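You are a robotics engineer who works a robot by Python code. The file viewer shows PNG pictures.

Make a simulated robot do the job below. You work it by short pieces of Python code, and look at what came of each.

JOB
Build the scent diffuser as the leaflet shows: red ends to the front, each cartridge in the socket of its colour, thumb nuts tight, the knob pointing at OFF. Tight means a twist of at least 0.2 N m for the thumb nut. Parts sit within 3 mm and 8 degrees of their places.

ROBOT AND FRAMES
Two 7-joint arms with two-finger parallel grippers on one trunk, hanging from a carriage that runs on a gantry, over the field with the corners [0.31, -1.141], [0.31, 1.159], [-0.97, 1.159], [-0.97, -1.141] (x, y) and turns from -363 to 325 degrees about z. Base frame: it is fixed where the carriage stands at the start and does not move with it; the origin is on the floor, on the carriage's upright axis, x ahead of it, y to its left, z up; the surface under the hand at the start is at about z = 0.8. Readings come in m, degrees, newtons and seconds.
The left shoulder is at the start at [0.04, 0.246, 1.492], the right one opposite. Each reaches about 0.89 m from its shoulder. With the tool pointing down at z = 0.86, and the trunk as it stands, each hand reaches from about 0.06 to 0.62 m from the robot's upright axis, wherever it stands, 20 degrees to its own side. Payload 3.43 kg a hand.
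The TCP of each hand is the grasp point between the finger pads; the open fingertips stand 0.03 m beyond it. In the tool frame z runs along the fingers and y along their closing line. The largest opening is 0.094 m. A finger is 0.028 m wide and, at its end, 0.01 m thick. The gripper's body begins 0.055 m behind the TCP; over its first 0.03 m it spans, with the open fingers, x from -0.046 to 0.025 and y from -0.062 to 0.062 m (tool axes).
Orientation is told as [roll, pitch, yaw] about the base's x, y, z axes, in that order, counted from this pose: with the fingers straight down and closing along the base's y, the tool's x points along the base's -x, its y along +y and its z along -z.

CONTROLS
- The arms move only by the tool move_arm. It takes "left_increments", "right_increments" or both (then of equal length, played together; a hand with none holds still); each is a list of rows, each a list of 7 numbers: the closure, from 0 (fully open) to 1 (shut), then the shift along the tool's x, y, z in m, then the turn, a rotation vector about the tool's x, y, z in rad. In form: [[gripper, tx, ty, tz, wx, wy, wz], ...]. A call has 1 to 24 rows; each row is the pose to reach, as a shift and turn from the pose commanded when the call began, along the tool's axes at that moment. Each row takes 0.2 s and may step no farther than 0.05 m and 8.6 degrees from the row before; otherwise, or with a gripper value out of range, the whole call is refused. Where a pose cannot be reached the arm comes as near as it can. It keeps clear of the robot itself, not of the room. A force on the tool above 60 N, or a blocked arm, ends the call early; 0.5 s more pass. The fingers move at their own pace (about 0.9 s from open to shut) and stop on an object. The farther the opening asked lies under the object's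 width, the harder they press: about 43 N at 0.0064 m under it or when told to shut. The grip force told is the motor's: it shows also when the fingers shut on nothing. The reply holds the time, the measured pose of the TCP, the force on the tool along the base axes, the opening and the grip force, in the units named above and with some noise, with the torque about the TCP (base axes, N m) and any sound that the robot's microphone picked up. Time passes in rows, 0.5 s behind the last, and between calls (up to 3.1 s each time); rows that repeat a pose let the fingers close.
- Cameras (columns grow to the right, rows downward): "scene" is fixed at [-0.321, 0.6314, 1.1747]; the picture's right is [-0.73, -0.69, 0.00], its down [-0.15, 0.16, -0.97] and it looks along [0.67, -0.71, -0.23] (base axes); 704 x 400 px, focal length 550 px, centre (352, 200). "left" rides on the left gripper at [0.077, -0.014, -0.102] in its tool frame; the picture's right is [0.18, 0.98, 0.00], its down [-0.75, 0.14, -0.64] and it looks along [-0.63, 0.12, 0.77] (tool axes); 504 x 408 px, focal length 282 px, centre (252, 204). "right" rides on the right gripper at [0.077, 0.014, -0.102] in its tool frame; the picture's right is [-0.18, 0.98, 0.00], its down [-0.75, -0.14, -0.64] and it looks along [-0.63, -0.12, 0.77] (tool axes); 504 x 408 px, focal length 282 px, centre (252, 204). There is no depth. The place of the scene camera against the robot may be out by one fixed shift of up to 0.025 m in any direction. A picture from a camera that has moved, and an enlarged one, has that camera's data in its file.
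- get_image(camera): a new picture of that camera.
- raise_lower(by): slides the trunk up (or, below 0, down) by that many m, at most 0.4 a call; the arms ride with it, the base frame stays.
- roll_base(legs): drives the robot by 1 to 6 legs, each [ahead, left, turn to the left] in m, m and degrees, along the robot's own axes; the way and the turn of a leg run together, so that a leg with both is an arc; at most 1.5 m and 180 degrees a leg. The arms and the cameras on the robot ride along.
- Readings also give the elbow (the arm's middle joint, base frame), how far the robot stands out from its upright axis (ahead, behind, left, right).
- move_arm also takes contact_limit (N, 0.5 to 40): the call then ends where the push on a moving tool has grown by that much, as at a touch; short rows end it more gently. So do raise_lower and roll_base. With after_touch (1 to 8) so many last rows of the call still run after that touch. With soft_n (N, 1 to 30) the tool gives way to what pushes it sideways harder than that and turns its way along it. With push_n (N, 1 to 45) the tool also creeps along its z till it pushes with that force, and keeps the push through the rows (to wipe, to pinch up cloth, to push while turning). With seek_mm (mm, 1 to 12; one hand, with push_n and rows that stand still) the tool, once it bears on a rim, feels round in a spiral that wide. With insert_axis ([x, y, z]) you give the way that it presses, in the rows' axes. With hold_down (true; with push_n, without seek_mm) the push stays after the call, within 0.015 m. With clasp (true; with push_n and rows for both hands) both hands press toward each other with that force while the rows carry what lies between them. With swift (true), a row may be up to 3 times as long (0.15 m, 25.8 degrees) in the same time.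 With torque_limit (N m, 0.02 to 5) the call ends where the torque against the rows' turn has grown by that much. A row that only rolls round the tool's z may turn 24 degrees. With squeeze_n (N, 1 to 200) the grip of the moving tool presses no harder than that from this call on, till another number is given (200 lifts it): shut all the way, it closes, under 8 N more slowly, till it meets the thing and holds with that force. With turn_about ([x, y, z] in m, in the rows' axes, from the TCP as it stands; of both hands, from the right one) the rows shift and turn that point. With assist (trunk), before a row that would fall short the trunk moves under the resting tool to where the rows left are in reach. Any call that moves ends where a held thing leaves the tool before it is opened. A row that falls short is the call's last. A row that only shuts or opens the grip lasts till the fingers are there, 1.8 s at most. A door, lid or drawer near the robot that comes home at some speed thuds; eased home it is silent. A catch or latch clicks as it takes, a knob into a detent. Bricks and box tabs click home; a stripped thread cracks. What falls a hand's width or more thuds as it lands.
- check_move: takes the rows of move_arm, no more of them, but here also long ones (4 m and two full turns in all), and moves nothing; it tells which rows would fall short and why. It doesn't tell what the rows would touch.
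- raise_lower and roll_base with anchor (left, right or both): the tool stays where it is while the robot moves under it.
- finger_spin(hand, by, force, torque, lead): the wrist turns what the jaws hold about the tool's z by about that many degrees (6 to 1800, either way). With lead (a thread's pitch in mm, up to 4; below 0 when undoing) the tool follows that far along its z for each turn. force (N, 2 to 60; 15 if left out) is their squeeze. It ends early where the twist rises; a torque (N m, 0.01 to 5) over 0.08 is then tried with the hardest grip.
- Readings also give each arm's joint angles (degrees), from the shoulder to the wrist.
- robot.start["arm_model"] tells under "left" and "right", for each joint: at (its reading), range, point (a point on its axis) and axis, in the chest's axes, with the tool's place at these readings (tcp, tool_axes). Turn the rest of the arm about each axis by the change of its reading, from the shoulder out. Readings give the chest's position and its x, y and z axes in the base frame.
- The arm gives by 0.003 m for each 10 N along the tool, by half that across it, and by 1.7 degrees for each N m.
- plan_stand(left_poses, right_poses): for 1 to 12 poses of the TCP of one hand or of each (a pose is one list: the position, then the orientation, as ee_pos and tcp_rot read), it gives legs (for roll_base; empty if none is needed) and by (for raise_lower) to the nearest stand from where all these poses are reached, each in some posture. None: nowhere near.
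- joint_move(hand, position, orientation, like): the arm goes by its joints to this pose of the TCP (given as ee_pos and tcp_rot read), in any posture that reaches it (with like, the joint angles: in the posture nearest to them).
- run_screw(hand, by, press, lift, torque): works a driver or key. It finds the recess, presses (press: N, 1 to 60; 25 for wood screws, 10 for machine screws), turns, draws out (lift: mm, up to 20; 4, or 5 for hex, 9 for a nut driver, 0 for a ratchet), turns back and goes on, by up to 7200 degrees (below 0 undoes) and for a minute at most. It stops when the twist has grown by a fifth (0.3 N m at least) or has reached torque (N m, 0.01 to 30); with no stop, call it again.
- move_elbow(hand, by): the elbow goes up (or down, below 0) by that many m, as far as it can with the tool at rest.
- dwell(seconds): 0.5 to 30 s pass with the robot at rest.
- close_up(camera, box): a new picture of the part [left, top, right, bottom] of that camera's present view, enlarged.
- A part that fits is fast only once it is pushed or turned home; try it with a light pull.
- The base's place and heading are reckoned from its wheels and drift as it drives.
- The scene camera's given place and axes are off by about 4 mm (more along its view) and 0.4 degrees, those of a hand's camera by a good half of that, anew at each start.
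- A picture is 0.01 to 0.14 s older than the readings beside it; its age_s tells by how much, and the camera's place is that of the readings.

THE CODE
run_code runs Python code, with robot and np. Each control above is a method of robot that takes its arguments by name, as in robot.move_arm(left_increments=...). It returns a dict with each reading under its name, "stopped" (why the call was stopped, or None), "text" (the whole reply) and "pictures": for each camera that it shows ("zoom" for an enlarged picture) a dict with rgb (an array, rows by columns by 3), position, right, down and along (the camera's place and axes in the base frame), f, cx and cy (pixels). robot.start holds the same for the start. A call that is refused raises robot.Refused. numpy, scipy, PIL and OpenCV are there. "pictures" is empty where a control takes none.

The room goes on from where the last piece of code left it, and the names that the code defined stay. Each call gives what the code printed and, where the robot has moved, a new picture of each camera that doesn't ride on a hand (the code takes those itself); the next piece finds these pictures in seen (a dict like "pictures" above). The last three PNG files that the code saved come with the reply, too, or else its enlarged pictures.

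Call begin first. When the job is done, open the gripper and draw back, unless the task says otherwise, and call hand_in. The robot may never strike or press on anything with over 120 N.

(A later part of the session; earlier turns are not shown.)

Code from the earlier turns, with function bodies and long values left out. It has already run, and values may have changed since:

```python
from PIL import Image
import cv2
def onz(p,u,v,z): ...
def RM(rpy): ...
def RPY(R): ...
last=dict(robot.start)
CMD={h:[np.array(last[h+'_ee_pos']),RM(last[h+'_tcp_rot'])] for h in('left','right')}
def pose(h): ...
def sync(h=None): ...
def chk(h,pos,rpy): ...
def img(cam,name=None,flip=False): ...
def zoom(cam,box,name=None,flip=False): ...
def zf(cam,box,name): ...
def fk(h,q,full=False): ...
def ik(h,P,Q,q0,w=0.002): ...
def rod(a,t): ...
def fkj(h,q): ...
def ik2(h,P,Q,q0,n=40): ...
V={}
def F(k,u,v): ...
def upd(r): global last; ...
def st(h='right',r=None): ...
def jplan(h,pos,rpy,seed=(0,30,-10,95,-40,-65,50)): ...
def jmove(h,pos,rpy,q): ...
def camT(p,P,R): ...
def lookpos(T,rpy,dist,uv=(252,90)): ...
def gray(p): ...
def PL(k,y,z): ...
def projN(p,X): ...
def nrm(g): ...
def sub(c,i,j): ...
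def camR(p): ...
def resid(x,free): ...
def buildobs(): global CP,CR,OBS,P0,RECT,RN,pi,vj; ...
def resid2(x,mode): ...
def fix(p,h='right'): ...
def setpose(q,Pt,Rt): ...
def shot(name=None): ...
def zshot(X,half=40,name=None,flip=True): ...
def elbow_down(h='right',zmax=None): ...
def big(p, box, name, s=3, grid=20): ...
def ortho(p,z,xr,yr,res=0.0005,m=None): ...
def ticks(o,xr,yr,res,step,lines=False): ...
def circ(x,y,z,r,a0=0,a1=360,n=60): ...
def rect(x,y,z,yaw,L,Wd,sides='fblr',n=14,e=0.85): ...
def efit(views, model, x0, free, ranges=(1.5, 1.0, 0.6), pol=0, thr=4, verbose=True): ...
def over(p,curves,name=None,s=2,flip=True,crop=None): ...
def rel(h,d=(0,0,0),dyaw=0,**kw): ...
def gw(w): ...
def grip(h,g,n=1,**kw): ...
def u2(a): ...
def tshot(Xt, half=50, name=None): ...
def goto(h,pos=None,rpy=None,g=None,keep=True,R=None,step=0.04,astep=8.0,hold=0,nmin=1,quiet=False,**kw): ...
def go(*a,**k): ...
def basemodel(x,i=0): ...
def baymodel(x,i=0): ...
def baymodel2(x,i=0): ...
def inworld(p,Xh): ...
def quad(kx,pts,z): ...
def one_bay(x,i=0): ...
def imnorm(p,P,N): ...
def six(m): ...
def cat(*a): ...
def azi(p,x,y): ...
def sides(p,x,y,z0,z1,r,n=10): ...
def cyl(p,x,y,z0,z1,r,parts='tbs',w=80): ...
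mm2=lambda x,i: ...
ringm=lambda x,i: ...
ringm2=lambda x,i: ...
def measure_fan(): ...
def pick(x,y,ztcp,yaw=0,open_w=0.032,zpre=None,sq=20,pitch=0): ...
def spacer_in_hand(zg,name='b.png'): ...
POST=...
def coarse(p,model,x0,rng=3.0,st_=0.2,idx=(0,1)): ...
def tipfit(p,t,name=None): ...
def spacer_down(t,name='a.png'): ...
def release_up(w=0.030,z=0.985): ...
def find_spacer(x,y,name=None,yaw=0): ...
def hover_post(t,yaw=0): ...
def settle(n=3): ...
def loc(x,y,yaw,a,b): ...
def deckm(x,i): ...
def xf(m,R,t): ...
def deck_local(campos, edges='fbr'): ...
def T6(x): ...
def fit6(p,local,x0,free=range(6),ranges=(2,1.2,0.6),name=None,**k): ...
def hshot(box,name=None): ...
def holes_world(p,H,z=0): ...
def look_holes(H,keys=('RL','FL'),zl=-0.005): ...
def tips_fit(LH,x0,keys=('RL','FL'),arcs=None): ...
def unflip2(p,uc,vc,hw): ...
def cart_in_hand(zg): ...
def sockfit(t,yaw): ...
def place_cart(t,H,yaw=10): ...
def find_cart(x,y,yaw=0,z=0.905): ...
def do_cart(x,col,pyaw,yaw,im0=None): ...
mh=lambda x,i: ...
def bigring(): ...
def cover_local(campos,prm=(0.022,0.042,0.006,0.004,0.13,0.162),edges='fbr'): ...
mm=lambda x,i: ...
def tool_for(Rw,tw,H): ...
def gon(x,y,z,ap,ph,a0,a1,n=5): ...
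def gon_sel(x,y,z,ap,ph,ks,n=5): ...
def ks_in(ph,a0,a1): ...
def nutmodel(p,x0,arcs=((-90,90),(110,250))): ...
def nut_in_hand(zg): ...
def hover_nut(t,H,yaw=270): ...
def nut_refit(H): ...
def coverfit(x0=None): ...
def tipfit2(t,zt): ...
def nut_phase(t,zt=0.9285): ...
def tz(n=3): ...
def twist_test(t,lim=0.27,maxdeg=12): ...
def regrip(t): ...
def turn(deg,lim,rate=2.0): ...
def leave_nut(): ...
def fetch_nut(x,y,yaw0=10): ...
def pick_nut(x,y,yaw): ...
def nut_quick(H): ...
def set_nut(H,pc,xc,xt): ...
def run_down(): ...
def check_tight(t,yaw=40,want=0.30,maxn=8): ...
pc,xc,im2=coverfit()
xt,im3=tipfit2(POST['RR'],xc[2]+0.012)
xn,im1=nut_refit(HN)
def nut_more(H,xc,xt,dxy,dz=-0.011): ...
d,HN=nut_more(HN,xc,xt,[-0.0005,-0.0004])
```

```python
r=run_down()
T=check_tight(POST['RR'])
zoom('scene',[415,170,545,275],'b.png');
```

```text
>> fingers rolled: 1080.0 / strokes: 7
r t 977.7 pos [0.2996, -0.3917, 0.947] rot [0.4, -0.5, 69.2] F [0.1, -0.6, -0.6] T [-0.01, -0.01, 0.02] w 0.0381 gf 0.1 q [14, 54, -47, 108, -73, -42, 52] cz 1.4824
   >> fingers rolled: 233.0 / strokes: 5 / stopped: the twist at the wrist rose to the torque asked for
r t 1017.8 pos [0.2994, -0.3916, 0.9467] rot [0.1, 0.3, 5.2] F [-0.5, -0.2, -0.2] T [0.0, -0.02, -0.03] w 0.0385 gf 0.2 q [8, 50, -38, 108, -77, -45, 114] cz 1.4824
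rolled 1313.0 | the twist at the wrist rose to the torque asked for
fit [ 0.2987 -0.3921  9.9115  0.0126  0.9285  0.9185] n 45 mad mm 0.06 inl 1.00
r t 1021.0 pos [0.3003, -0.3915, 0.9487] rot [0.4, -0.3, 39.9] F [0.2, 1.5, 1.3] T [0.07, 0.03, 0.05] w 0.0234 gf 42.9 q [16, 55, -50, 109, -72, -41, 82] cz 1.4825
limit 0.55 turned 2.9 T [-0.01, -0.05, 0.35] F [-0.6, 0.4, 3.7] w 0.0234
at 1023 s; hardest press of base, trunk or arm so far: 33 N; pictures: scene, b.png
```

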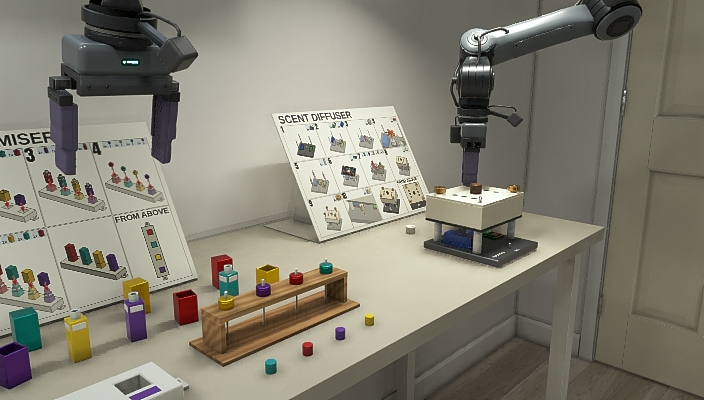

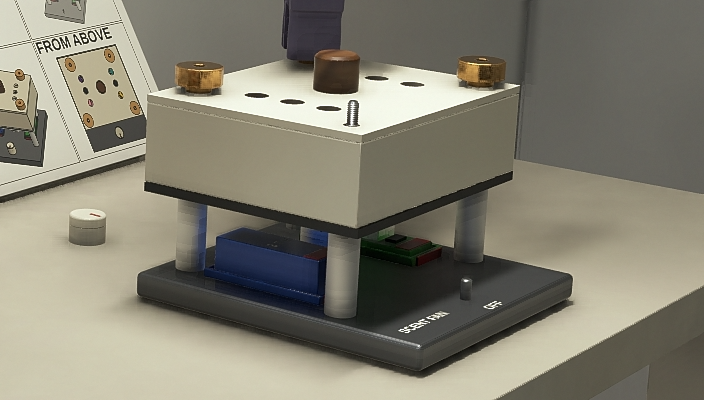

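```python
leave_nut()
go([0.38,-0.50,1.03],[0,0,30],quiet=True)
r=upd(robot.raise_lower(by=-0.04)); sync(); st()
HN,im0,im1=fetch_nut(0.487,-0.591,30)
go([0.46,-0.585,0.92],step=0.02,quiet=True)
go([0.42,-0.55,0.97],step=0.03,quiet=True)
r=upd(robot.raise_lower(by=0.04)); sync(); st()
Image.fromarray(np.hstack([im0,im1])).save('a.png')
```

```text
r t 1024.2 pos [0.3003, -0.3915, 0.9483] rot [0.1, -0.3, 36.0] F [0.3, 0.5, 0.5] T [0.0, -0.01, 0.0] w 0.0387 gf 0.0 q [15, 55, -50, 109, -72, -41, 86] cz 1.4824
r t 1028.3 pos [0.3759, -0.5015, 0.9915] rot [0.1, 0.3, 29.2] F [-0.3, -0.1, 0.8] T [0.02, 0.01, -0.02] w 0.0387 gf 0.0 q [36, 68, -57, 103, -76, -22, 88] cz 1.4442
fit [ 0.4857 -0.5901  3.6843  0.0126  0.8122  0.8022] n 45 mad mm 0.03 inl 1.00
fit [ 0.4853 -0.5896 33.6867  0.0126  0.8122  0.8022] n 40 mad mm 0.05 inl 1.00
to nut [ -0.3786   0.0342 -26.4274]
r t 1035.3 pos [0.4853, -0.5911, 0.8332] rot [-0.3, 0.5, 34.1] F [-0.4, -0.9, 0.7] T [0.02, -0.01, 0.0] w 0.0239 gf 43.1 q [47, 38, -70, 30, -57, -10, 40] cz 1.4448
r t 1036.0 pos [0.4853, -0.5911, 0.8332] rot [-0.3, 0.5, 34.2] F [0.1, 0.2, -0.2] T [-0.01, 0.01, 0.02] w 0.0239 gf 43.2 q [47, 38, -70, 30, -57, -10, 40] cz 1.4448
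r t 1037.1 pos [0.4852, -0.5914, 0.8387] rot [-0.3, 0.4, 34.2] F [-0.8, 0.9, -1.0] T [0.02, 0.01, 0.01] w 0.0239 gf 43.1 q [47, 39, -69, 33, -58, -10, 41] cz 1.4448
r t 1038.0 pos [0.4852, -0.5902, 0.8529] rot [-0.3, 0.5, 34.2] F [0.2, 0.0, -1.1] T [0.0, -0.01, -0.04] w 0.0239 gf 43.3 q [46, 42, -68, 39, -60, -12, 43] cz 1.4448
fit [ 0.0014 -0.0005 -0.021  -0.2667] n 58 mad mm 0.08 inl 0.90
fit [ 0.0011 -0.0003 -0.0204 -0.0707] n 36 mad mm 0.01 inl 0.97
r t 1041.5 pos [0.42, -0.5514, 1.0113] rot [0.0, 0.3, 34.2] F [-0.4, -0.4, -0.9] T [-0.01, 0.01, 0.02] w 0.0239 gf 43.5 q [43, 65, -62, 87, -73, -18, 71] cz 1.481
at 1041 s; hardest press of base, trunk or arm so far: 33 N; pictures: scene, a.png
```

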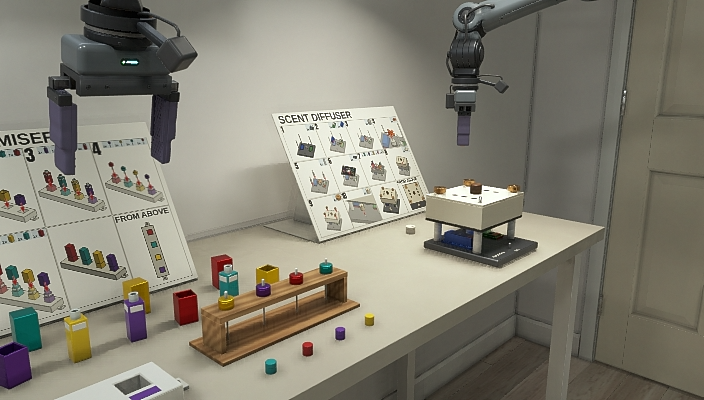

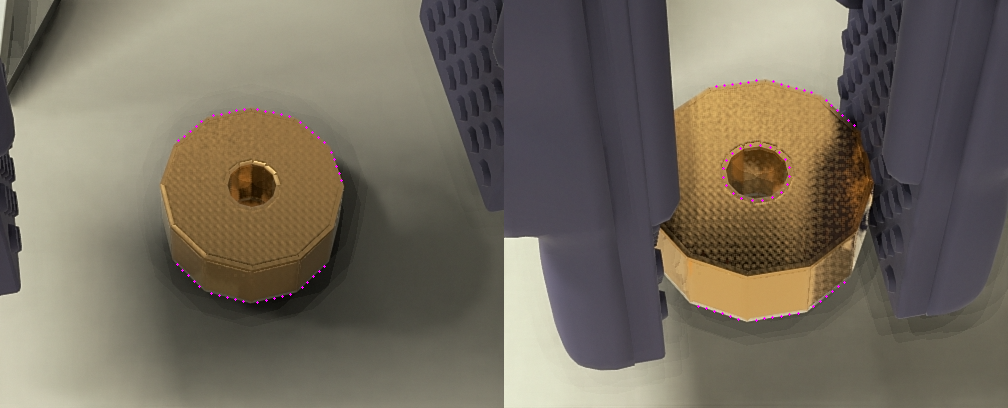

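```python
hover_nut(POST['FL'],HN,170)
pc,xc,im2=coverfit()
xt,im3=tipfit2(POST['FL'],xc[2]+0.012)
xn,im1=nut_refit(HN); HN=np.array([xn[0],xn[1],xn[2]-0.0122])
Image.fromarray(np.hstack([im1,im2,im3])).save('a.png')
d,HN2=set_nut(HN,pc,xc,xt); print('bottom',pose('right')[0][2]+HN[2])
zoom('scene',[455,180,505,215],'c.png');
```

```text
r t 1047.4 pos [0.2012, -0.2682, 0.9937] rot [0.4, -0.3, 170.2] F [-0.3, 0.7, -1.6] T [0.04, 0.01, -0.01] w 0.0239 gf 42.7 q [56, 41, -107, 128, -74, -44, 4] cz 1.4817
fit [ 0.2501 -0.3361  0.9148  0.      0.     -0.7825] n 85 mad mm 0.05 inl 0.95
fit [ 0.2005 -0.2699] n 47 mad mm 0.03 inl 1.00
fit [ 0.0013 -0.0004 -0.0207 -0.0143] n 35 mad mm 0.04 inl 0.94
tip on cover [-0.0506  0.0655  0.012 ]
offset mm [  0.9866  -2.2394 -33.9243]
fit [ 0.2504 -0.3366  0.9143  0.      0.     -0.8694] n 65 mad mm 0.05 inl 1.00
fit [ 0.001  -0.0003 -0.0202 -0.357 ] n 35 mad mm 0.01 inl 1.00
offset mm [ 0.1861  1.2474 -5.5982]
fit [ 0.2498 -0.336   0.9154  0.      0.     -0.7733] n 62 mad mm 0.05 inl 0.97
fit [ 0.001  -0.0003 -0.0202 -0.329 ] n 35 mad mm 0.01 inl 1.00
offset mm [ 0.1191 -0.1629 -3.4452]
   >> stopped in row 12 (right hand): the force on the tool changed by as much as was asked; the commanded pose now lies on the row's line, as far along as the tool got
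  !! stopped/off: e=0.0030 ea=0.4
r t 1052.3 pos [0.2011, -0.2698, 0.9511] rot [0.3, -0.1, 170.2] F [0.3, -0.9, -0.7] T [0.06, 0.01, -0.03] w 0.0239 gf 42.7 q [52, 42, -108, 121, -64, -46, -7] cz 1.4817
fit [ 0.2499 -0.3356  0.9149  0.      0.     -0.6988] n 53 mad mm 0.05 inl 0.98
fit [ 0.0011 -0.0004 -0.0205  0.2534] n 36 mad mm 0.01 inl 1.00
after touch: tip - nut bottom, mm [ 0.5706 -0.2677  8.643 ]
bottom 0.9182133463531201
at 1052 s; hardest press of base, trunk or arm so far: 33 N; pictures: scene, a.png, c.png
```

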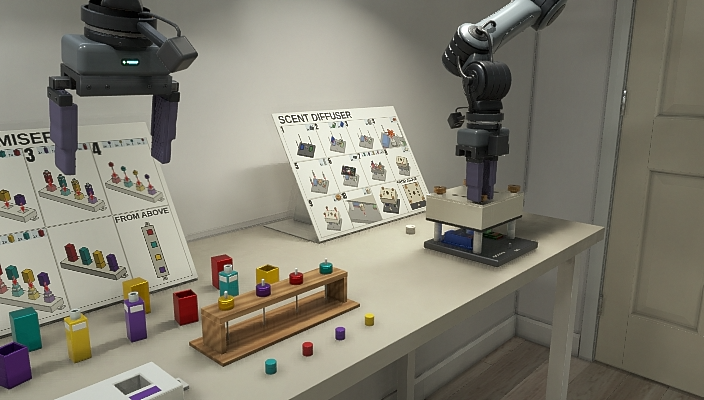

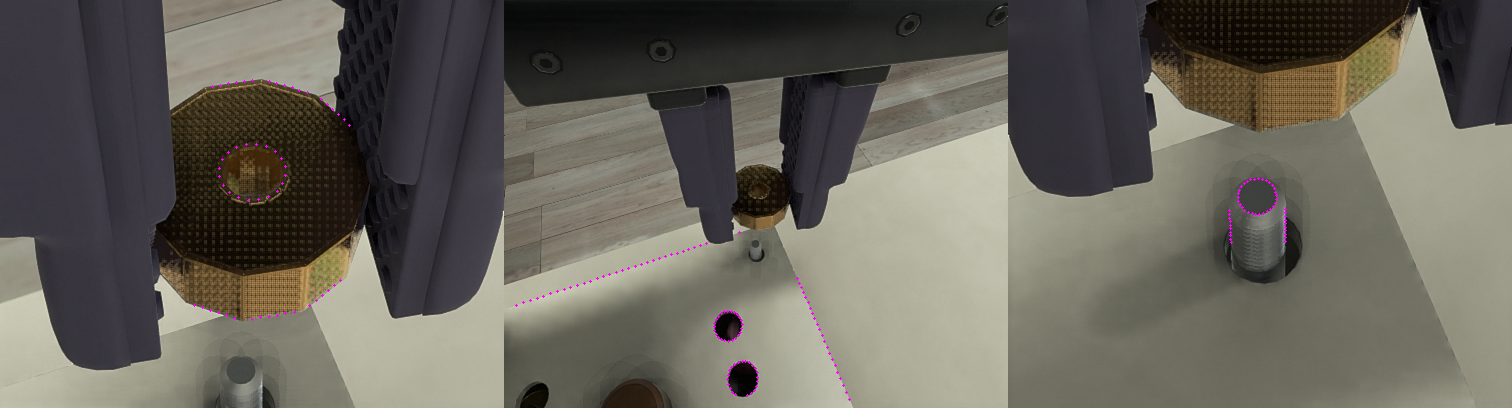

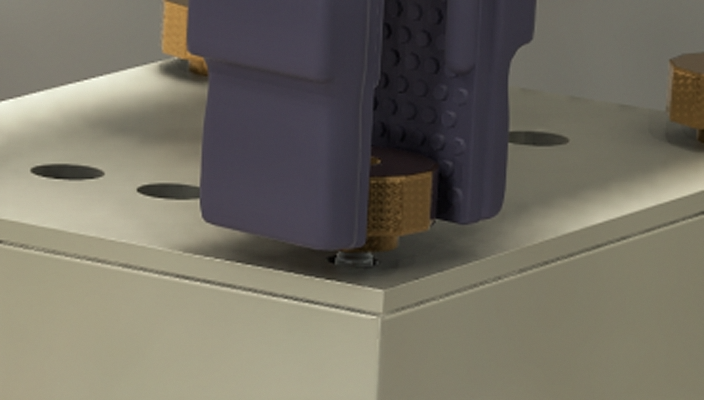

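```python
r=run_down()
T=check_tight(POST['FL'],yaw=70)
zoom('scene',[415,170,545,275],'b.png');
```

```text
>> fingers rolled: 1070.0 / strokes: 7
r t 1113.2 pos [0.201, -0.2703, 0.9485] rot [0.1, 0.8, -0.6] F [0.4, -0.2, 0.8] T [0.0, -0.02, -0.01] w 0.0383 gf 0.2 q [15, 42, -63, 118, -84, -57, 150] cz 1.482
   >> fingers rolled: 231.0 / strokes: 5 / stopped: the twist at the wrist rose to the torque asked for
r t 1156.5 pos [0.2007, -0.2704, 0.9482] rot [0.5, -0.6, 120.6] F [-0.1, -0.3, -0.3] T [0.01, -0.01, 0.04] w 0.0383 gf 0.1 q [24, 44, -74, 119, -78, -54, 31] cz 1.482
rolled 1301.0 | the twist at the wrist rose to the torque asked for
fit [ 0.2    -0.2707 14.7012  0.0126  0.9285  0.9185] n 44 mad mm 0.06 inl 1.00
r t 1160.4 pos [0.1998, -0.2708, 0.9488] rot [-0.1, 0.3, 74.7] F [0.8, 0.3, 0.0] T [-0.04, 0.02, -0.01] w 0.0237 gf 42.7 q [31, 45, -84, 120, -74, -53, 80] cz 1.4822
limit 0.55 turned 3.3 T [0.01, 0.0, 0.25] F [-0.6, 0.0, -0.4] w 0.0237
limit 0.55 turned 4.2 T [0.0, 0.02, 0.25] F [0.4, -2.0, 0.1] w 0.0237
limit 0.55 turned 4.2 T [0.02, 0.04, 0.14] F [0.5, -0.9, -0.2] w 0.0236
limit 0.55 turned 3.5 T [0.04, -0.05, 0.27] F [0.2, -1.0, 0.0] w 0.0236
limit 0.55 turned 4.3 T [-0.03, -0.01, 0.3] F [-0.1, 1.5, -0.4] w 0.0236
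at 1168 s; hardest press of base, trunk or arm so far: 33 N; pictures: scene, b.png
```

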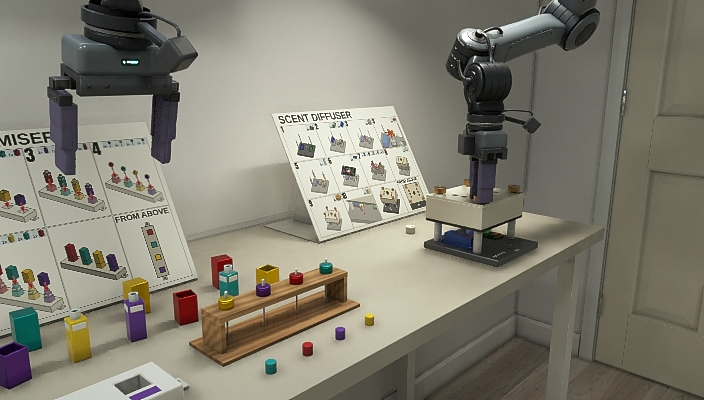

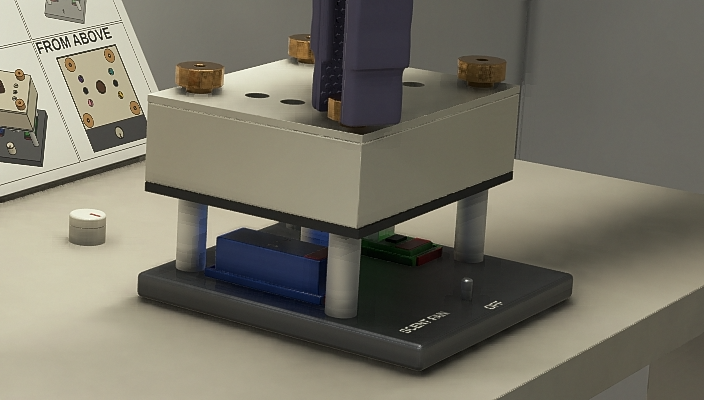

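```python
def probe(lims=(0.3,0.35,0.4,0.45),deg=5,rate=0.5):
    for lim in lims:
        settle(10); t0=last['right_wrist_torque'][2]
        d,stp=turn(deg,lim,rate=rate); print('   start T',t0,'stopped',stp)
        if not stp: break
probe()
zoom('scene',[415,170,545,275],'b.png');
```

```text
limit 0.3 turned 4.3 T [0.01, 0.02, 0.29] F [0.4, 0.3, -0.2] w 0.0236
   start T 0.07 stopped False
at 1173 s; hardest press of base, trunk or arm so far: 33 N; pictures: scene, b.png
```

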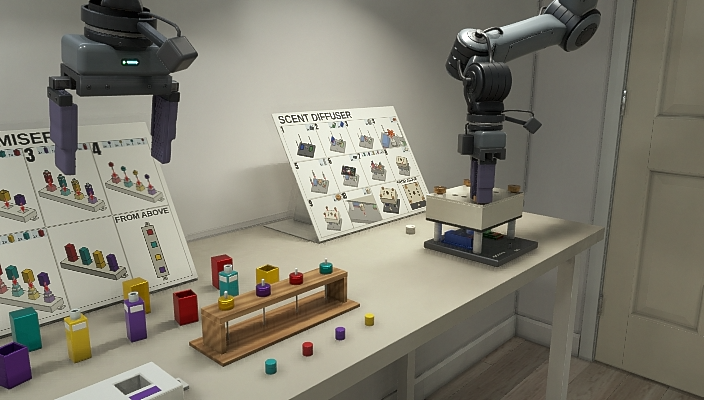

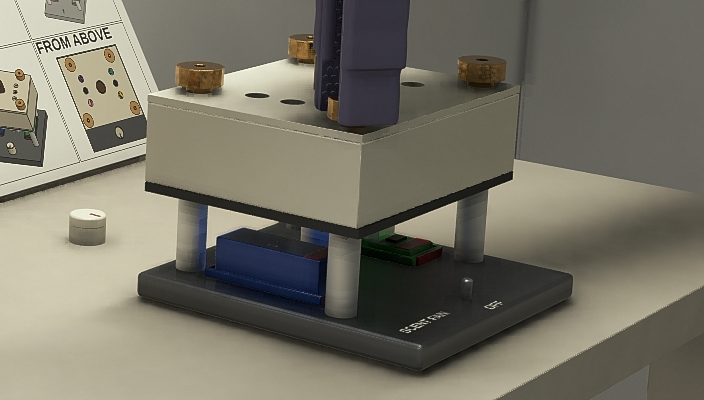

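```python
def snug(maxn=8,lim=0.38):
    tot=0
    for i in range(maxn):
        settle(12); t0=last['right_wrist_torque'][2]
        d,stp=turn(8,lim-max(0,t0)*0.5,rate=0.7); tot+=d; print('   start T',t0,'stopped',stp)
        if stp: break
    print('total',tot)
snug()
zoom('scene',[415,170,545,275],'b.png');
```

```text
limit 0.34 turned 8.0 T [-0.04, 0.02, 0.2] F [-0.1, 0.1, 0.1] w 0.0236
   start T 0.08 stopped False
limit 0.345 turned 7.3 T [-0.02, 0.02, 0.4] F [0.5, 1.0, -0.4] w 0.0236
   start T 0.07 stopped False
limit 0.335 turned 7.6 T [0.0, -0.01, 0.31] F [-0.1, -0.7, 0.2] w 0.0236
   start T 0.09 stopped False
   >> stopped in row 11 (right hand): the torque grew by the amount asked; the commanded pose is now the measured one
limit 0.33 turned 6.7 T [-0.05, -0.06, -0.02] F [0.2, 0.1, -1.1] w 0.0236
   start T 0.1 stopped True
total 29.599999999999994
at 1201 s; hardest press of base, trunk or arm so far: 33 N; pictures: scene, b.png
```

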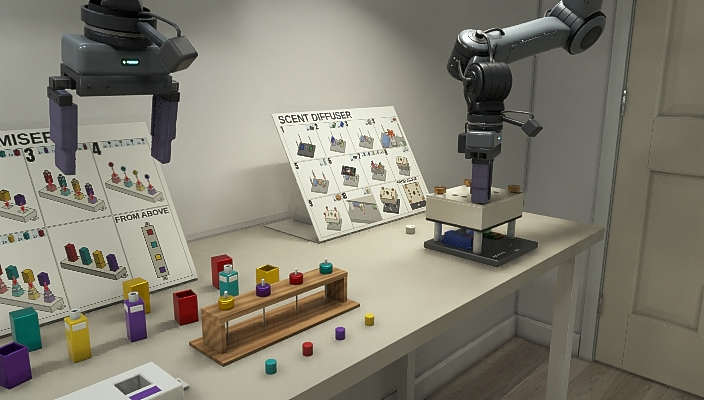

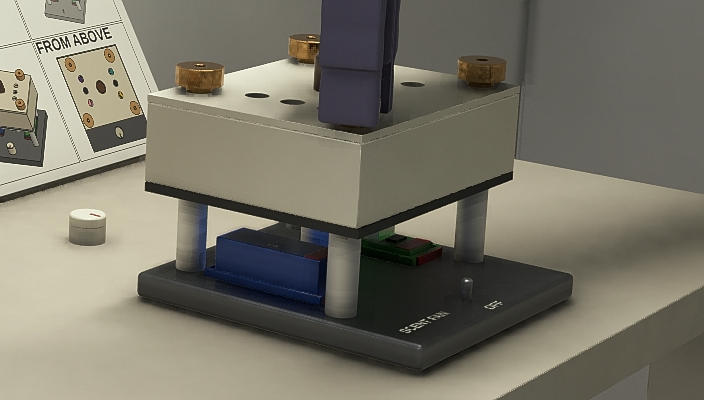

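```python
def visit(k_,yaw):
    t=POST[k_]; grip('right',gw(0.039))
    rel('right',[0,0,0.015],step=0.008,quiet=True)
    P=CMD['right'][0]; go([P[0],P[1],0.985],step=0.025,quiet=True)
    go([t[0],t[1],0.985],[0,0,yaw],hold=3,quiet=True); sync('right')
    go([t[0],t[1],0.949],[0,0,yaw],step=0.006,hold=2,contact_limit=4,quiet=True)
    regrip(t); print(k_); snug()
visit('RL',70); visit('RR',60); visit('FR',70)
leave_nut()
zoom('scene',[415,170,545,275],'b.png');
```

```text
r t 1201.7 pos [0.1991, -0.2704, 0.9487] rot [-0.1, 0.1, 19.4] F [0.2, -0.1, 0.5] T [0.0, -0.03, -0.02] w 0.0388 gf 0.1 q [28, 45, -80, 120, -75, -54, 134] cz 1.4818
fit [ 0.2996 -0.2834 24.8269  0.0126  0.9285  0.9185] n 42 mad mm 0.11 inl 0.98
r t 1209.1 pos [0.3002, -0.2828, 0.9499] rot [-0.1, -0.2, 85.1] F [-0.3, 0.4, 0.2] T [0.07, -0.08, -0.04] w 0.0239 gf 43.2 q [56, 42, -102, 110, -63, -35, 66] cz 1.4829
RL
   >> stopped in row 12 (right hand): the torque grew by the amount asked; the commanded pose is now the measured one
limit 0.38 turned 7.2 T [-0.03, 0.02, 0.04] F [-0.6, -0.2, 0.1] w 0.0237
   start T -0.03 stopped True
total 7.199999999999989
r t 1217.3 pos [0.3002, -0.2826, 0.9499] rot [-0.3, -0.2, 77.8] F [-0.1, 0.1, -0.8] T [0.02, -0.01, -0.02] w 0.0387 gf 0.0 q [54, 43, -100, 110, -64, -36, 73] cz 1.4828
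fit [ 0.2997 -0.3921  6.8892  0.0126  0.9285  0.9185] n 45 mad mm 0.07 inl 1.00
r t 1223.7 pos [0.3, -0.3913, 0.9482] rot [0.0, -0.1, 67.2] F [0.1, -0.3, 0.6] T [-0.07, -0.02, 0.02] w 0.0238 gf 43.0 q [52, 60, -98, 110, -55, -31, 65] cz 1.4847
RR
   >> stopped in row 3 (right hand): the torque grew by the amount asked; the commanded pose is now the measured one
limit 0.38 turned 1.3 T [0.01, 0.05, 0.0] F [-0.4, 1.0, 0.9] w 0.0238
   start T -0.06 stopped True
total 1.3000000000000114
r t 1228.2 pos [0.3, -0.3913, 0.9482] rot [0.1, -0.1, 65.9] F [-0.1, 0.3, -0.6] T [0.02, -0.02, 0.02] w 0.039 gf 0.1 q [52, 60, -98, 110, -56, -31, 67] cz 1.4847
fit [ 0.1999 -0.4036 35.6613  0.0126  0.9285  0.9185] n 44 mad mm 0.07 inl 1.00
r t 1234.6 pos [0.1994, -0.4024, 0.9497] rot [0.1, 0.0, 65.7] F [-0.7, 0.7, 0.6] T [-0.03, -0.07, 0.0] w 0.0239 gf 43.0 q [44, 69, -103, 122, -45, -40, 63] cz 1.4834
FR
   >> stopped in row 5 (right hand): the torque grew by the amount asked; the commanded pose is now the measured one
limit 0.38 turned 1.8 T [-0.01, -0.01, 0.06] F [-0.5, 0.6, 0.3] w 0.0237
   start T 0.0 stopped True
total 1.8000000000000114
r t 1240.0 pos [0.1994, -0.4027, 0.9497] rot [0.0, 0.0, 63.9] F [-0.3, -0.4, 0.8] T [0.02, 0.01, 0.0] w 0.0387 gf 0.0 q [44, 69, -102, 122, -45, -40, 64] cz 1.4834
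at 1242 s; hardest press of base, trunk or arm so far: 33 N; pictures: scene, b.png
```

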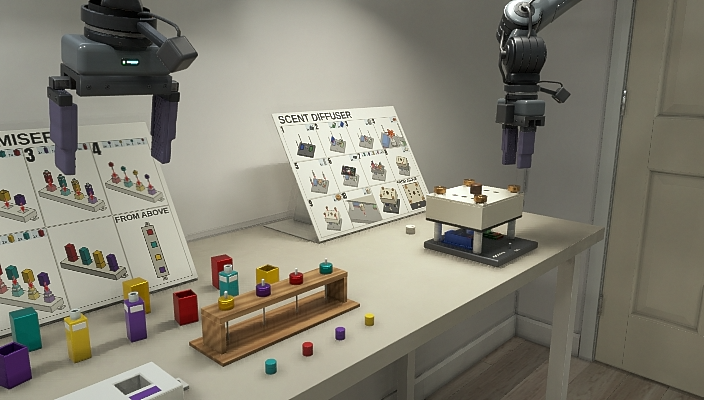

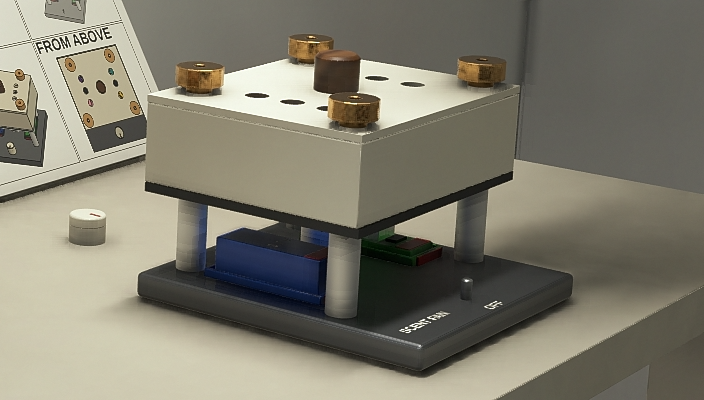

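```python
ch=np.array(last['chest position'])
for dx in(0,-0.12):
  for P in([0.154,-0.335,0.853],[0.14,-0.335,0.89],[0.14,-0.2,0.89]):
    for seed in([0,30,-10,95,-40,-65,50],[45,55,-105,110,-45,-40,130]):
        q,e,m=ik2('right',np.array(P)-ch-[dx,0,0],RM([0,-28,0]),seed); print(dx,P,q.round(),round(e,4),round(m),(fk('right',q,True)[2][3]+ch+[dx,0,0]).round(2))
go([0.33,-0.36,1.0],[0,0,120],quiet=True)
go([0.42,-0.324,0.99],[0,0,180],g=gw(0.05),quiet=True)
go([0.42,-0.324,0.91],[0,0,180],step=0.02,hold=3); sync('right')
V['kn']=zshot([0.404,-0.324,0.81],42,'a.png')
```

```text
0 [0.154, -0.335, 0.853] [-18.  49. -72. 106.  42. -40.  46.] 0.0 38 [-0.02 -0.58  1.25]
0 [0.154, -0.335, 0.853] [-13.  50. -78. 106.  44. -41.  49.] 0.0 38 [-0.01 -0.58  1.25]
0 [0.14, -0.335, 0.89] [-20.  52. -74. 113.  49. -41.  41.] 0.0 31 [-0.03 -0.6   1.26]
0 [0.14, -0.335, 0.89] [-17.  53. -78. 113.  50. -42.  42.] 0.0 31 [-0.02 -0.6   1.26]
0 [0.14, -0.2, 0.89] [-27.  26. -66. 107.  59. -41.  13.] 0.0 25 [-0.09 -0.47  1.19]
0 [0.14, -0.2, 0.89] [  49.   15. -147.  110.   16.  -85.  130.] 0.0178 0 [ 0.27 -0.41  1.24]
-0.12 [0.154, -0.335, 0.853] [-12.  45. -56. 103.  19. -45.  52.] 0.0 41 [-0.12 -0.57  1.23]
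-0.12 [0.154, -0.335, 0.853] [  1.  50. -74. 102.  21. -47.  64.] 0.0 42 [-0.07 -0.58  1.24]
-0.12 [0.14, -0.335, 0.89] [-12.  50. -59. 111.  23. -49.  53.] 0.0 33 [-0.11 -0.59  1.25]
-0.12 [0.14, -0.335, 0.89] [  0.  54. -75. 111.  25. -51.  61.] 0.0 33 [-0.07 -0.6   1.26]
-0.12 [0.14, -0.2, 0.89] [ -6.  29. -71. 104.  47. -57.  30.] 0.0 37 [-0.1  -0.48  1.17]
-0.12 [0.14, -0.2, 0.89] [ 10.  34. -89. 104.  44. -63.  49.] 0.0 40 [-0.03 -0.51  1.19]
r t 1247.6 pos [0.4189, -0.3251, 0.9097] rot [0.0, 0.1, -179.9] F [0.1, 0.2, -0.7] T [0.01, 0.02, 0.02] w 0.0501 gf 0.1 q [62, 37, -106, 85, -54, -19, -45] cz 1.4843
at 1248 s; hardest press of base, trunk or arm so far: 33 N; pictures: scene, a.png
```

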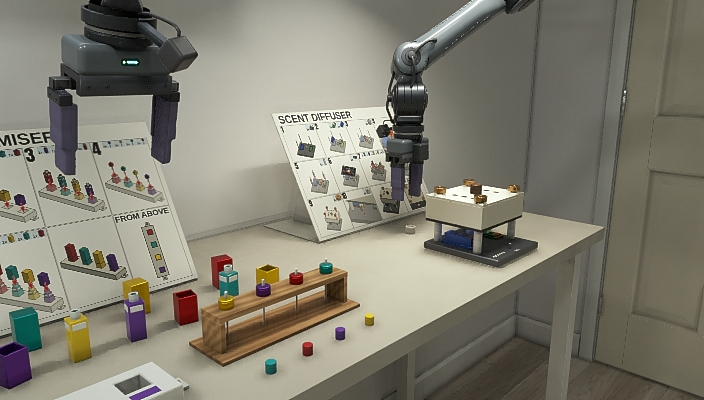

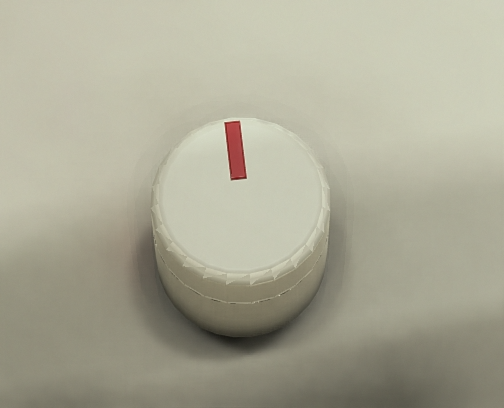

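```python
p=V['kn']; c=onz(*F('kn',241,198),0.816)
mm=lambda x,i: cyl(p,x[0],x[1],0.8,x[2],x[3],'tbs')
x=coarse(p,mm,[c[0],c[1],0.8155,0.0115],2); x=efit([p],mm,x,range(4),ranges=(1.5,1,0.5),thr=2); KN=x.copy()
def mark_dir(p,z):
    im=np.asarray(p['rgb']).astype(float); m=(im[...,0]>1.5*im[...,1])&(im[...,0]>1.4*im[...,2])&(im[...,0]>50)
    n,lab,stt,cen=cv2.connectedComponentsWithStats(m.astype(np.uint8))
    cand=[k_ for k_ in range(1,n) if stt[k_,4]>60]; k_=min(cand,key=lambda k_:np.hypot(*(cen[k_]-[252,204])))
    vv,uu=np.nonzero(lab==k_); X=np.array([onz(p,u,v,z) for u,v in zip(uu,vv)])[:,:2]
    c=X.mean(0); w,E=np.linalg.eigh(np.cov((X-c).T)); return c,np.degrees(np.arctan2(E[1,1],E[0,1]))%180,np.sqrt(12*w)
c,a,sz=mark_dir(p,KN[2]+0.001); print(c,a,sz,np.degrees(np.arctan2(c[1]-KN[1],c[0]-KN[0]))%360,np.hypot(*(c-KN[:2])))
over(p,[mm(x,0)],'a.png',s=1);
```

```text
fit [ 0.4059 -0.3251  0.8157  0.011 ] n 59 mad mm 0.04 inl 0.83
[ 0.3999 -0.3247] 176.10183149813778 [0.0019 0.0078] 175.78256797231427 0.006060704244869032
at 1248 s; hardest press of base, trunk or arm so far: 33 N; pictures: a.png
```

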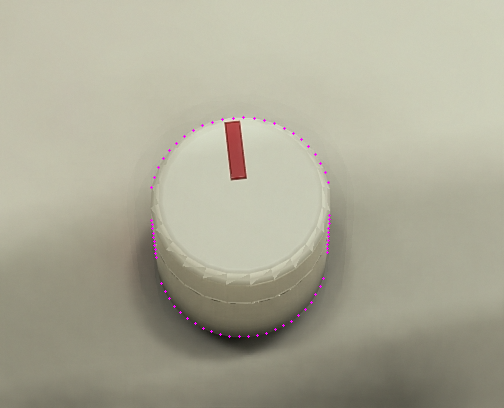

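```python
go([KN[0],KN[1],0.865],[0,0,180],g=gw(0.036),step=0.02,hold=3,quiet=True); sync('right')
go([KN[0],KN[1],0.8335],[0,0,180],step=0.006,contact_limit=4,quiet=True)
grip('right',1.0,squeeze_n=200); grip('right',1.0,n=2)
go([KN[0],KN[1],0.87],step=0.01)
go([0.41,-0.16,0.88],step=0.03,quiet=True)
go([0.29,-0.145,0.87],[0,0,184],step=0.03,hold=2); sync('right')
r=goto('right',[0.29,-0.145,0.828],step=0.003,contact_limit=3)
grip('right',gw(0.036))
rel('right',[0,0,0.05],step=0.015)
V['t']=zshot([0.29,-0.145,0.81],50,'a.png')
```

```text
r t 1251.2 pos [0.4091, -0.3258, 0.8345] rot [0.0, -0.1, -180.0] F [0.1, 0.1, -0.4] T [-0.02, -0.01, -0.01] w 0.0209 gf 43.0 q [54, 31, -108, 71, -45, -17, -52] cz 1.4843
r t 1251.7 pos [0.4091, -0.3258, 0.8345] rot [0.0, -0.1, -179.9] F [0.0, 0.1, -0.6] T [0.01, -0.02, -0.01] w 0.0208 gf 43.3 q [54, 31, -108, 71, -45, -17, -52] cz 1.4843
r t 1253.0 pos [0.4081, -0.3255, 0.8702] rot [0.0, 0.0, -180.0] F [-0.4, -0.3, 0.3] T [0.06, -0.02, -0.01] w 0.0208 gf 43.0 q [58, 34, -107, 79, -50, -20, -48] cz 1.4843
r t 1256.1 pos [0.2941, -0.1466, 0.8685] rot [-0.2, 0.0, -176.4] F [-0.3, -0.5, -0.7] T [0.01, 0.04, 0.01] w 0.0208 gf 42.8 q [50, 16, -107, 86, -57, -35, -29] cz 1.4845
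   >> stopped in row 14 (right hand): the force on the tool changed by as much as was asked; the commanded pose now lies on the row's line, as far along as the tool got
  !! stopped/off: e=0.0065 ea=0.2
r t 1259.5 pos [0.2892, -0.1453, 0.8344] rot [-0.3, -0.1, -176.3] F [-0.8, 0.0, 0.5] T [0.02, 0.0, 0.03] w 0.0208 gf 43.0 q [48, 14, -109, 79, -51, -34, -34] cz 1.4845
r t 1260.0 pos [0.2892, -0.1455, 0.8343] rot [-0.3, -0.1, -176.4] F [-0.2, 1.0, -0.5] T [0.0, 0.04, 0.0] w 0.0358 gf 0.1 q [48, 14, -109, 79, -51, -34, -34] cz 1.4845
r t 1261.2 pos [0.2893, -0.144, 0.8848] rot [-0.1, 0.3, -176.4] F [0.4, -0.3, 0.4] T [0.02, 0.03, -0.02] w 0.0358 gf 0.0 q [51, 16, -106, 89, -60, -37, -26] cz 1.4845
at 1261 s; hardest press of base, trunk or arm so far: 33 N; pictures: scene, a.png
```

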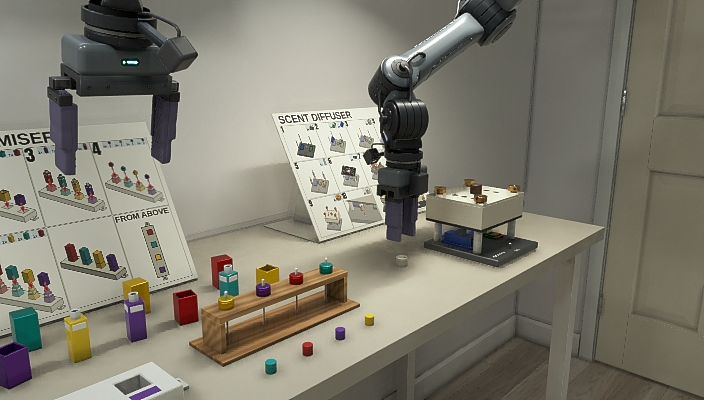

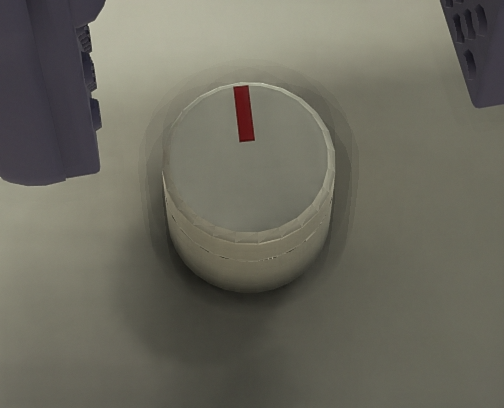

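```python
p=V['t']; c=onz(*F('t',249,158),0.816); mm=lambda x,i: cyl(p,x[0],x[1],0.8,0.8157,0.011,'tbs')
x=coarse(p,mm,c[:2],2); x=efit([p],mm,x,[0,1],ranges=(1,0.5),thr=2); KN[:2]=x; print(mark_dir(p,0.8167))
go([0.29,-0.145,0.96],step=0.03,quiet=True)
go([0.29,-0.16,0.96],[0,0,90],quiet=True)
go([0.25,-0.16,0.94],[0,-15,30])
chk('right',[0.12,-0.19,0.92],[0,-28,0])
```

```text
fit [ 0.2868 -0.145 ] n 64 mad mm 0.10 inl 0.92
(array([ 0.2807, -0.1448]), np.float64(179.4047070010603), array([0.0019, 0.0079]))
r t 1267.3 pos [0.2505, -0.1601, 0.9383] rot [-0.3, -15.0, 30.1] F [-0.1, -0.3, 0.0] T [-0.01, -0.04, 0.0] w 0.0358 gf 0.0 q [42, 32, -99, 112, -49, -60, 118] cz 1.484
every row is in reach
at 1267 s; hardest press of base, trunk or arm so far: 33 N; pictures: scene
```

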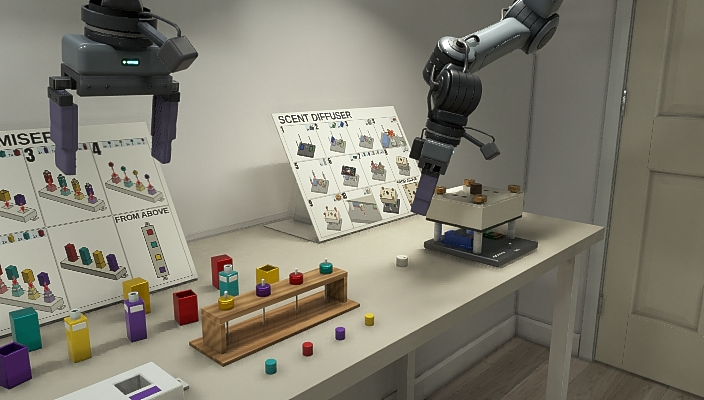

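```python
go([0.12,-0.18,0.92],[0,-28,0],step=0.03)
go([0.12,-0.335,0.91],[0,-28,0],step=0.03)
go([0.132,-0.335,0.875],[0,-28,0],step=0.015,hold=3,g=gw(0.06)); sync('right'); print(last['right_elbow'])
V['sh0']=shot('b.png')
V['sh']=zshot([0.165,-0.335,0.82],48,'a.png')
```

```text
r t 1268.7 pos [0.1216, -0.18, 0.919] rot [-0.3, -28.3, 0.2] F [0.2, -0.4, 0.3] T [0.0, 0.0, 0.02] w 0.0358 gf 0.1 q [46, 15, -142, 115, 0, -92, 139] cz 1.4844
   >> right hand out of reach, approached as far as the arm can: row 3 (row 3: joint 3, 7 at its end (1 is at the shoulder); short by 0.009 m and 0.0 degrees)
  !! stopped/off: e=0.0871 ea=0.4
r t 1269.8 pos [0.1213, -0.2481, 0.9153] rot [-0.3, -28.3, 0.2] F [-0.9, -0.3, 0.0] T [0.0, 0.02, 0.0] w 0.0358 gf 0.1 q [52, 16, -148, 118, -28, -89, 173] cz 1.4843
Traceback (most recent call last):
  File "code148", line 3, in <module>
    go([0.12,-0.335,0.91],[0,-28,0],step=0.03)
    ~~^^^^^^^^^^^^^^^^^^^^^^^^^^^^^^^^^^^^^^^^
  File "code50", line 24, in go
    if r.get('bad'): raise RuntimeError('move ended early')
                     ^^^^^^^^^^^^^^^^^^^^^^^^^^^^^^^^^^^^^^
RuntimeError: move ended early
at 1270 s; hardest press of base, trunk or arm so far: 33 N; pictures: scene
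```

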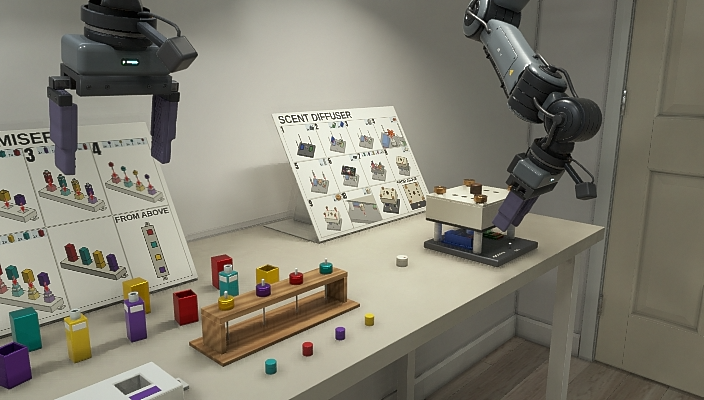

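```python
r=upd(robot.roll_base(legs=[[-0.13,0,0]])); sync(); st(); print(last['robot x, y, heading'],last['right_elbow'])
chk('right',[0.12,-0.25,0.92],[0,-28,0])
q=jplan('right',[0.10,-0.30,0.93],[0,-28,0],seed=(1,50,-74,102,21,-47,64))
```

```text
r t 1270.9 pos [-0.0166, -0.2478, 0.9147] rot [-0.8, -27.8, 0.5] F [-1.2, -0.4, -0.1] T [0.01, -0.08, 0.0] w 0.0358 gf 0.0 q [52, 16, -147, 117, -28, -89, 172] cz 1.4842
[-0.1305, -0.099, -0.1] [0.1487, -0.4257, 1.2581]
every row is in reach
q [ -8.  50. -72. 119.  40. -56.  43.] err 0.0 margin 25
   [-0.014 -0.249  0.914] [ -1. -28.   0.] [ 0.15 -0.43  1.26]
   [-0.056 -0.19   0.916] [  3. -17.  -3.] [ 0.1  -0.45  1.23]
   [-0.061 -0.146  0.924] [  7. -10.  -5.] [ 0.06 -0.48  1.21]
   [-0.036 -0.129  0.929] [12. -8. -7.] [ 0.01 -0.51  1.2 ]
   [ 0.008 -0.15   0.928] [ 13. -12.  -8.] [-0.04 -0.53  1.21]
   [ 0.057 -0.209  0.925] [ 10. -19.  -6.] [-0.08 -0.56  1.22]
   [ 0.1  -0.3   0.93] [  0. -28.  -0.] [-0.12 -0.59  1.25]
at 1271 s; hardest press of base, trunk or arm so far: 33 N; pictures: scene
```

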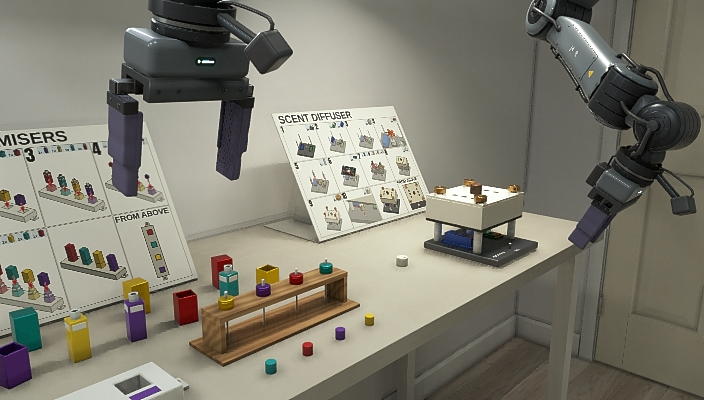

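```python
jmove('right',[0.08,-0.30,0.94],[0,-28,0],q)
go([0.10,-0.335,0.90],[0,-28,0],step=0.02,hold=3,g=gw(0.06)); sync('right'); print(last['right_elbow'])
V['sh0']=shot('b.png')
V['sh']=zshot([0.165,-0.335,0.82],48,'a.png')
```

```text
r t 1274.2 pos [0.0809, -0.2999, 0.9399] rot [0.0, -27.8, 0.2] F [-0.3, 0.2, -0.7] T [-0.02, 0.04, 0.05] w 0.0358 gf 0.1 q [-11, 51, -72, 122, 46, -55, 37] cz 1.4847
r t 1275.5 pos [0.0992, -0.3363, 0.9] rot [0.1, -28.2, -0.2] F [0.3, -0.1, 0.6] T [-0.01, 0.0, -0.01] w 0.0597 gf 0.1 q [-11, 54, -67, 114, 31, -49, 52] cz 1.4847
[-0.1227, -0.6035, 1.2623]
at 1276 s; hardest press of base, trunk or arm so far: 33 N; pictures: scene, b.png, a.png
```

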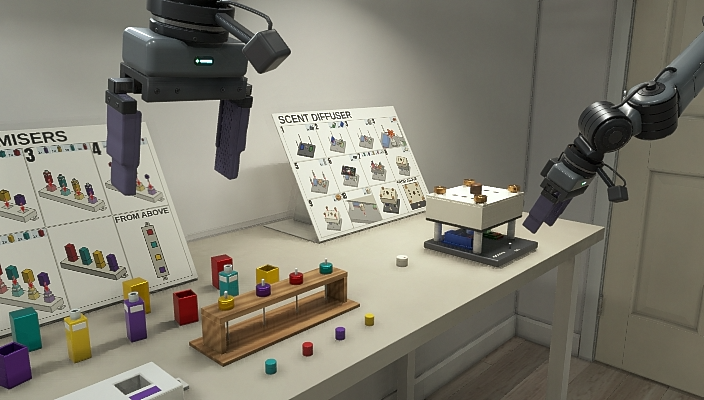

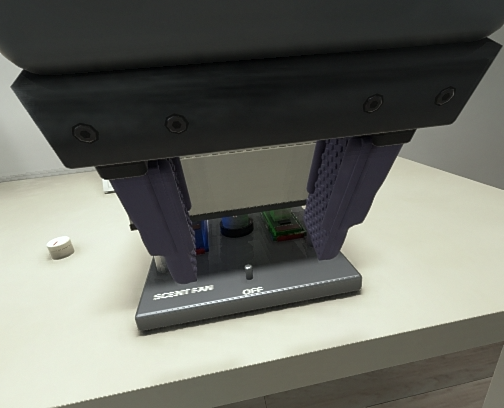

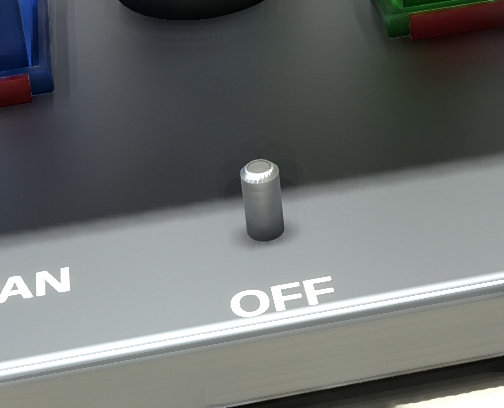

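```python
p=V['sh']; c=onz(*F('sh',265,231),0.816)
mm=lambda x,i: cat(circ(x[0],x[1],x[2],0.002,n=24),cyl(p,x[0],x[1],0.816,x[2]-0.001,x[3],'bs'))
x=efit([p],mm,[c[0],c[1],0.828,0.003],range(4),ranges=(1.2,0.6,0.4),thr=2); SH=x.copy()
over(p,[mm(x,0)],'a.png',s=1)
a=onz(*F('sh',229,308),0.816);b=onz(*F('sh',335,290),0.816); print('OFF centre',(a+b)/2,'direction',np.degrees(np.arctan2(*(((a+b)/2)[:2]-SH[:2])[::-1]))%360)
p=zshot([0.148,-0.335,0.81],135)
me=lambda x,i: rect(x[0],-0.336,0.8,x[1],0,0.13,'f',n=40)
im=over(p,[],'b.png',s=2)
o=ortho(V['z1k'],0.816,(0.14,0.18),(-0.36,-0.31),0.0001); Image.fromarray(ticks(o,(0.14,0.18),(-0.36,-0.31),0.0001,0.01)).save('c.png')
V['fe']=p
```

```text
fit [ 0.1633 -0.3362  0.8271  0.0028] n 68 mad mm 0.03 inl 1.00
OFF centre [ 0.1474 -0.3361  0.816 ] direction 179.64415173284166
at 1276 s; hardest press of base, trunk or arm so far: 33 N; pictures: a.png, b.png, c.png
```

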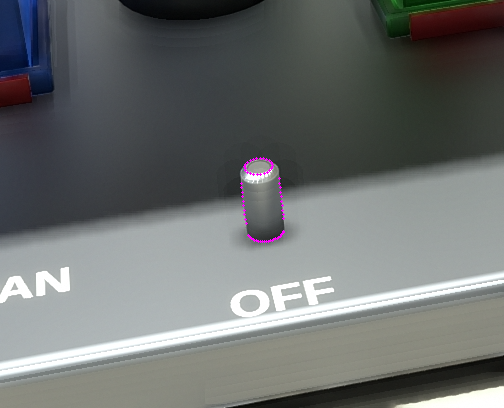

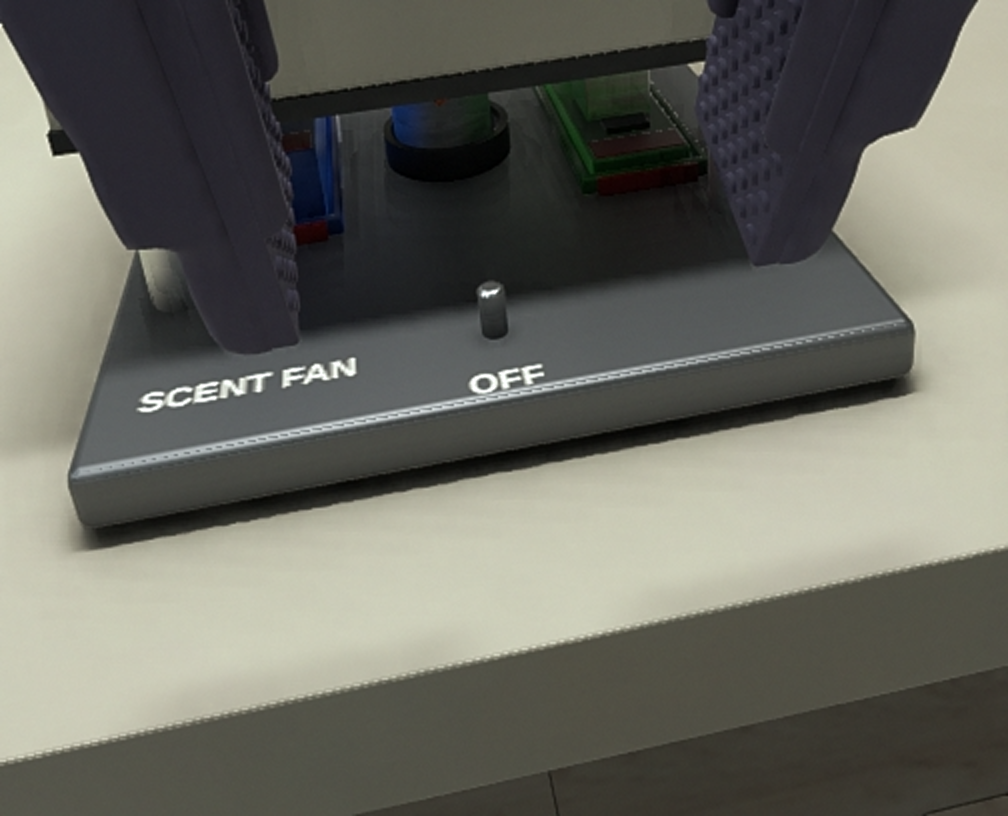

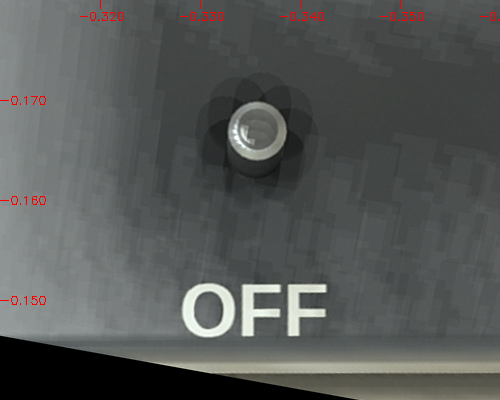

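```python
p=V['fe']; a=onz(*F('fe',55,263),0.801);b=onz(*F('fe',445,191),0.801); BYAW=np.degrees(np.arctan2(*(a-b)[[1,0]]))-90; print(a,b,'base yaw',BYAW)
go([0.10,-0.16,0.91],[0,-28,0],step=0.03,quiet=True)
go([0.255,-0.145,0.88],[0,-28,0],step=0.03,hold=3,g=gw(0.045)); sync('right')
def knobfit(c,half=50):
    p=zshot([c[0],c[1],0.81],half); mm=lambda x,i: cyl(p,x[0],x[1],0.8,0.8157,0.011,'tbs')
    x=coarse(p,mm,c[:2],6,0.3); x=efit([p],mm,x,[0,1],ranges=(0.8,0.5),thr=2); return p,x,over(p,[mm(x,0)],s=1)
p,x,im=knobfit(KN); print(mark_dir(p,0.8167)); KN[:2]=x
Image.fromarray(im).save('a.png')
```

```text
[ 0.145  -0.2588  0.801 ] [ 0.144  -0.4137  0.801 ] base yaw -0.3470573409628628
r t 1279.0 pos [0.2536, -0.1412, 0.8787] rot [0.0, -28.2, -0.2] F [-1.0, 0.1, 0.4] T [-0.02, -0.02, 0.02] w 0.0449 gf 0.0 q [3, 14, -58, 86, 28, -59, 34] cz 1.4849
fit [ 0.2849 -0.145 ] n 64 mad mm 0.07 inl 0.91
(array([ 0.2793, -0.1451]), np.float64(179.65559057626962), array([0.0019, 0.0079]))
at 1279 s; hardest press of base, trunk or arm so far: 33 N; pictures: scene, a.png
```

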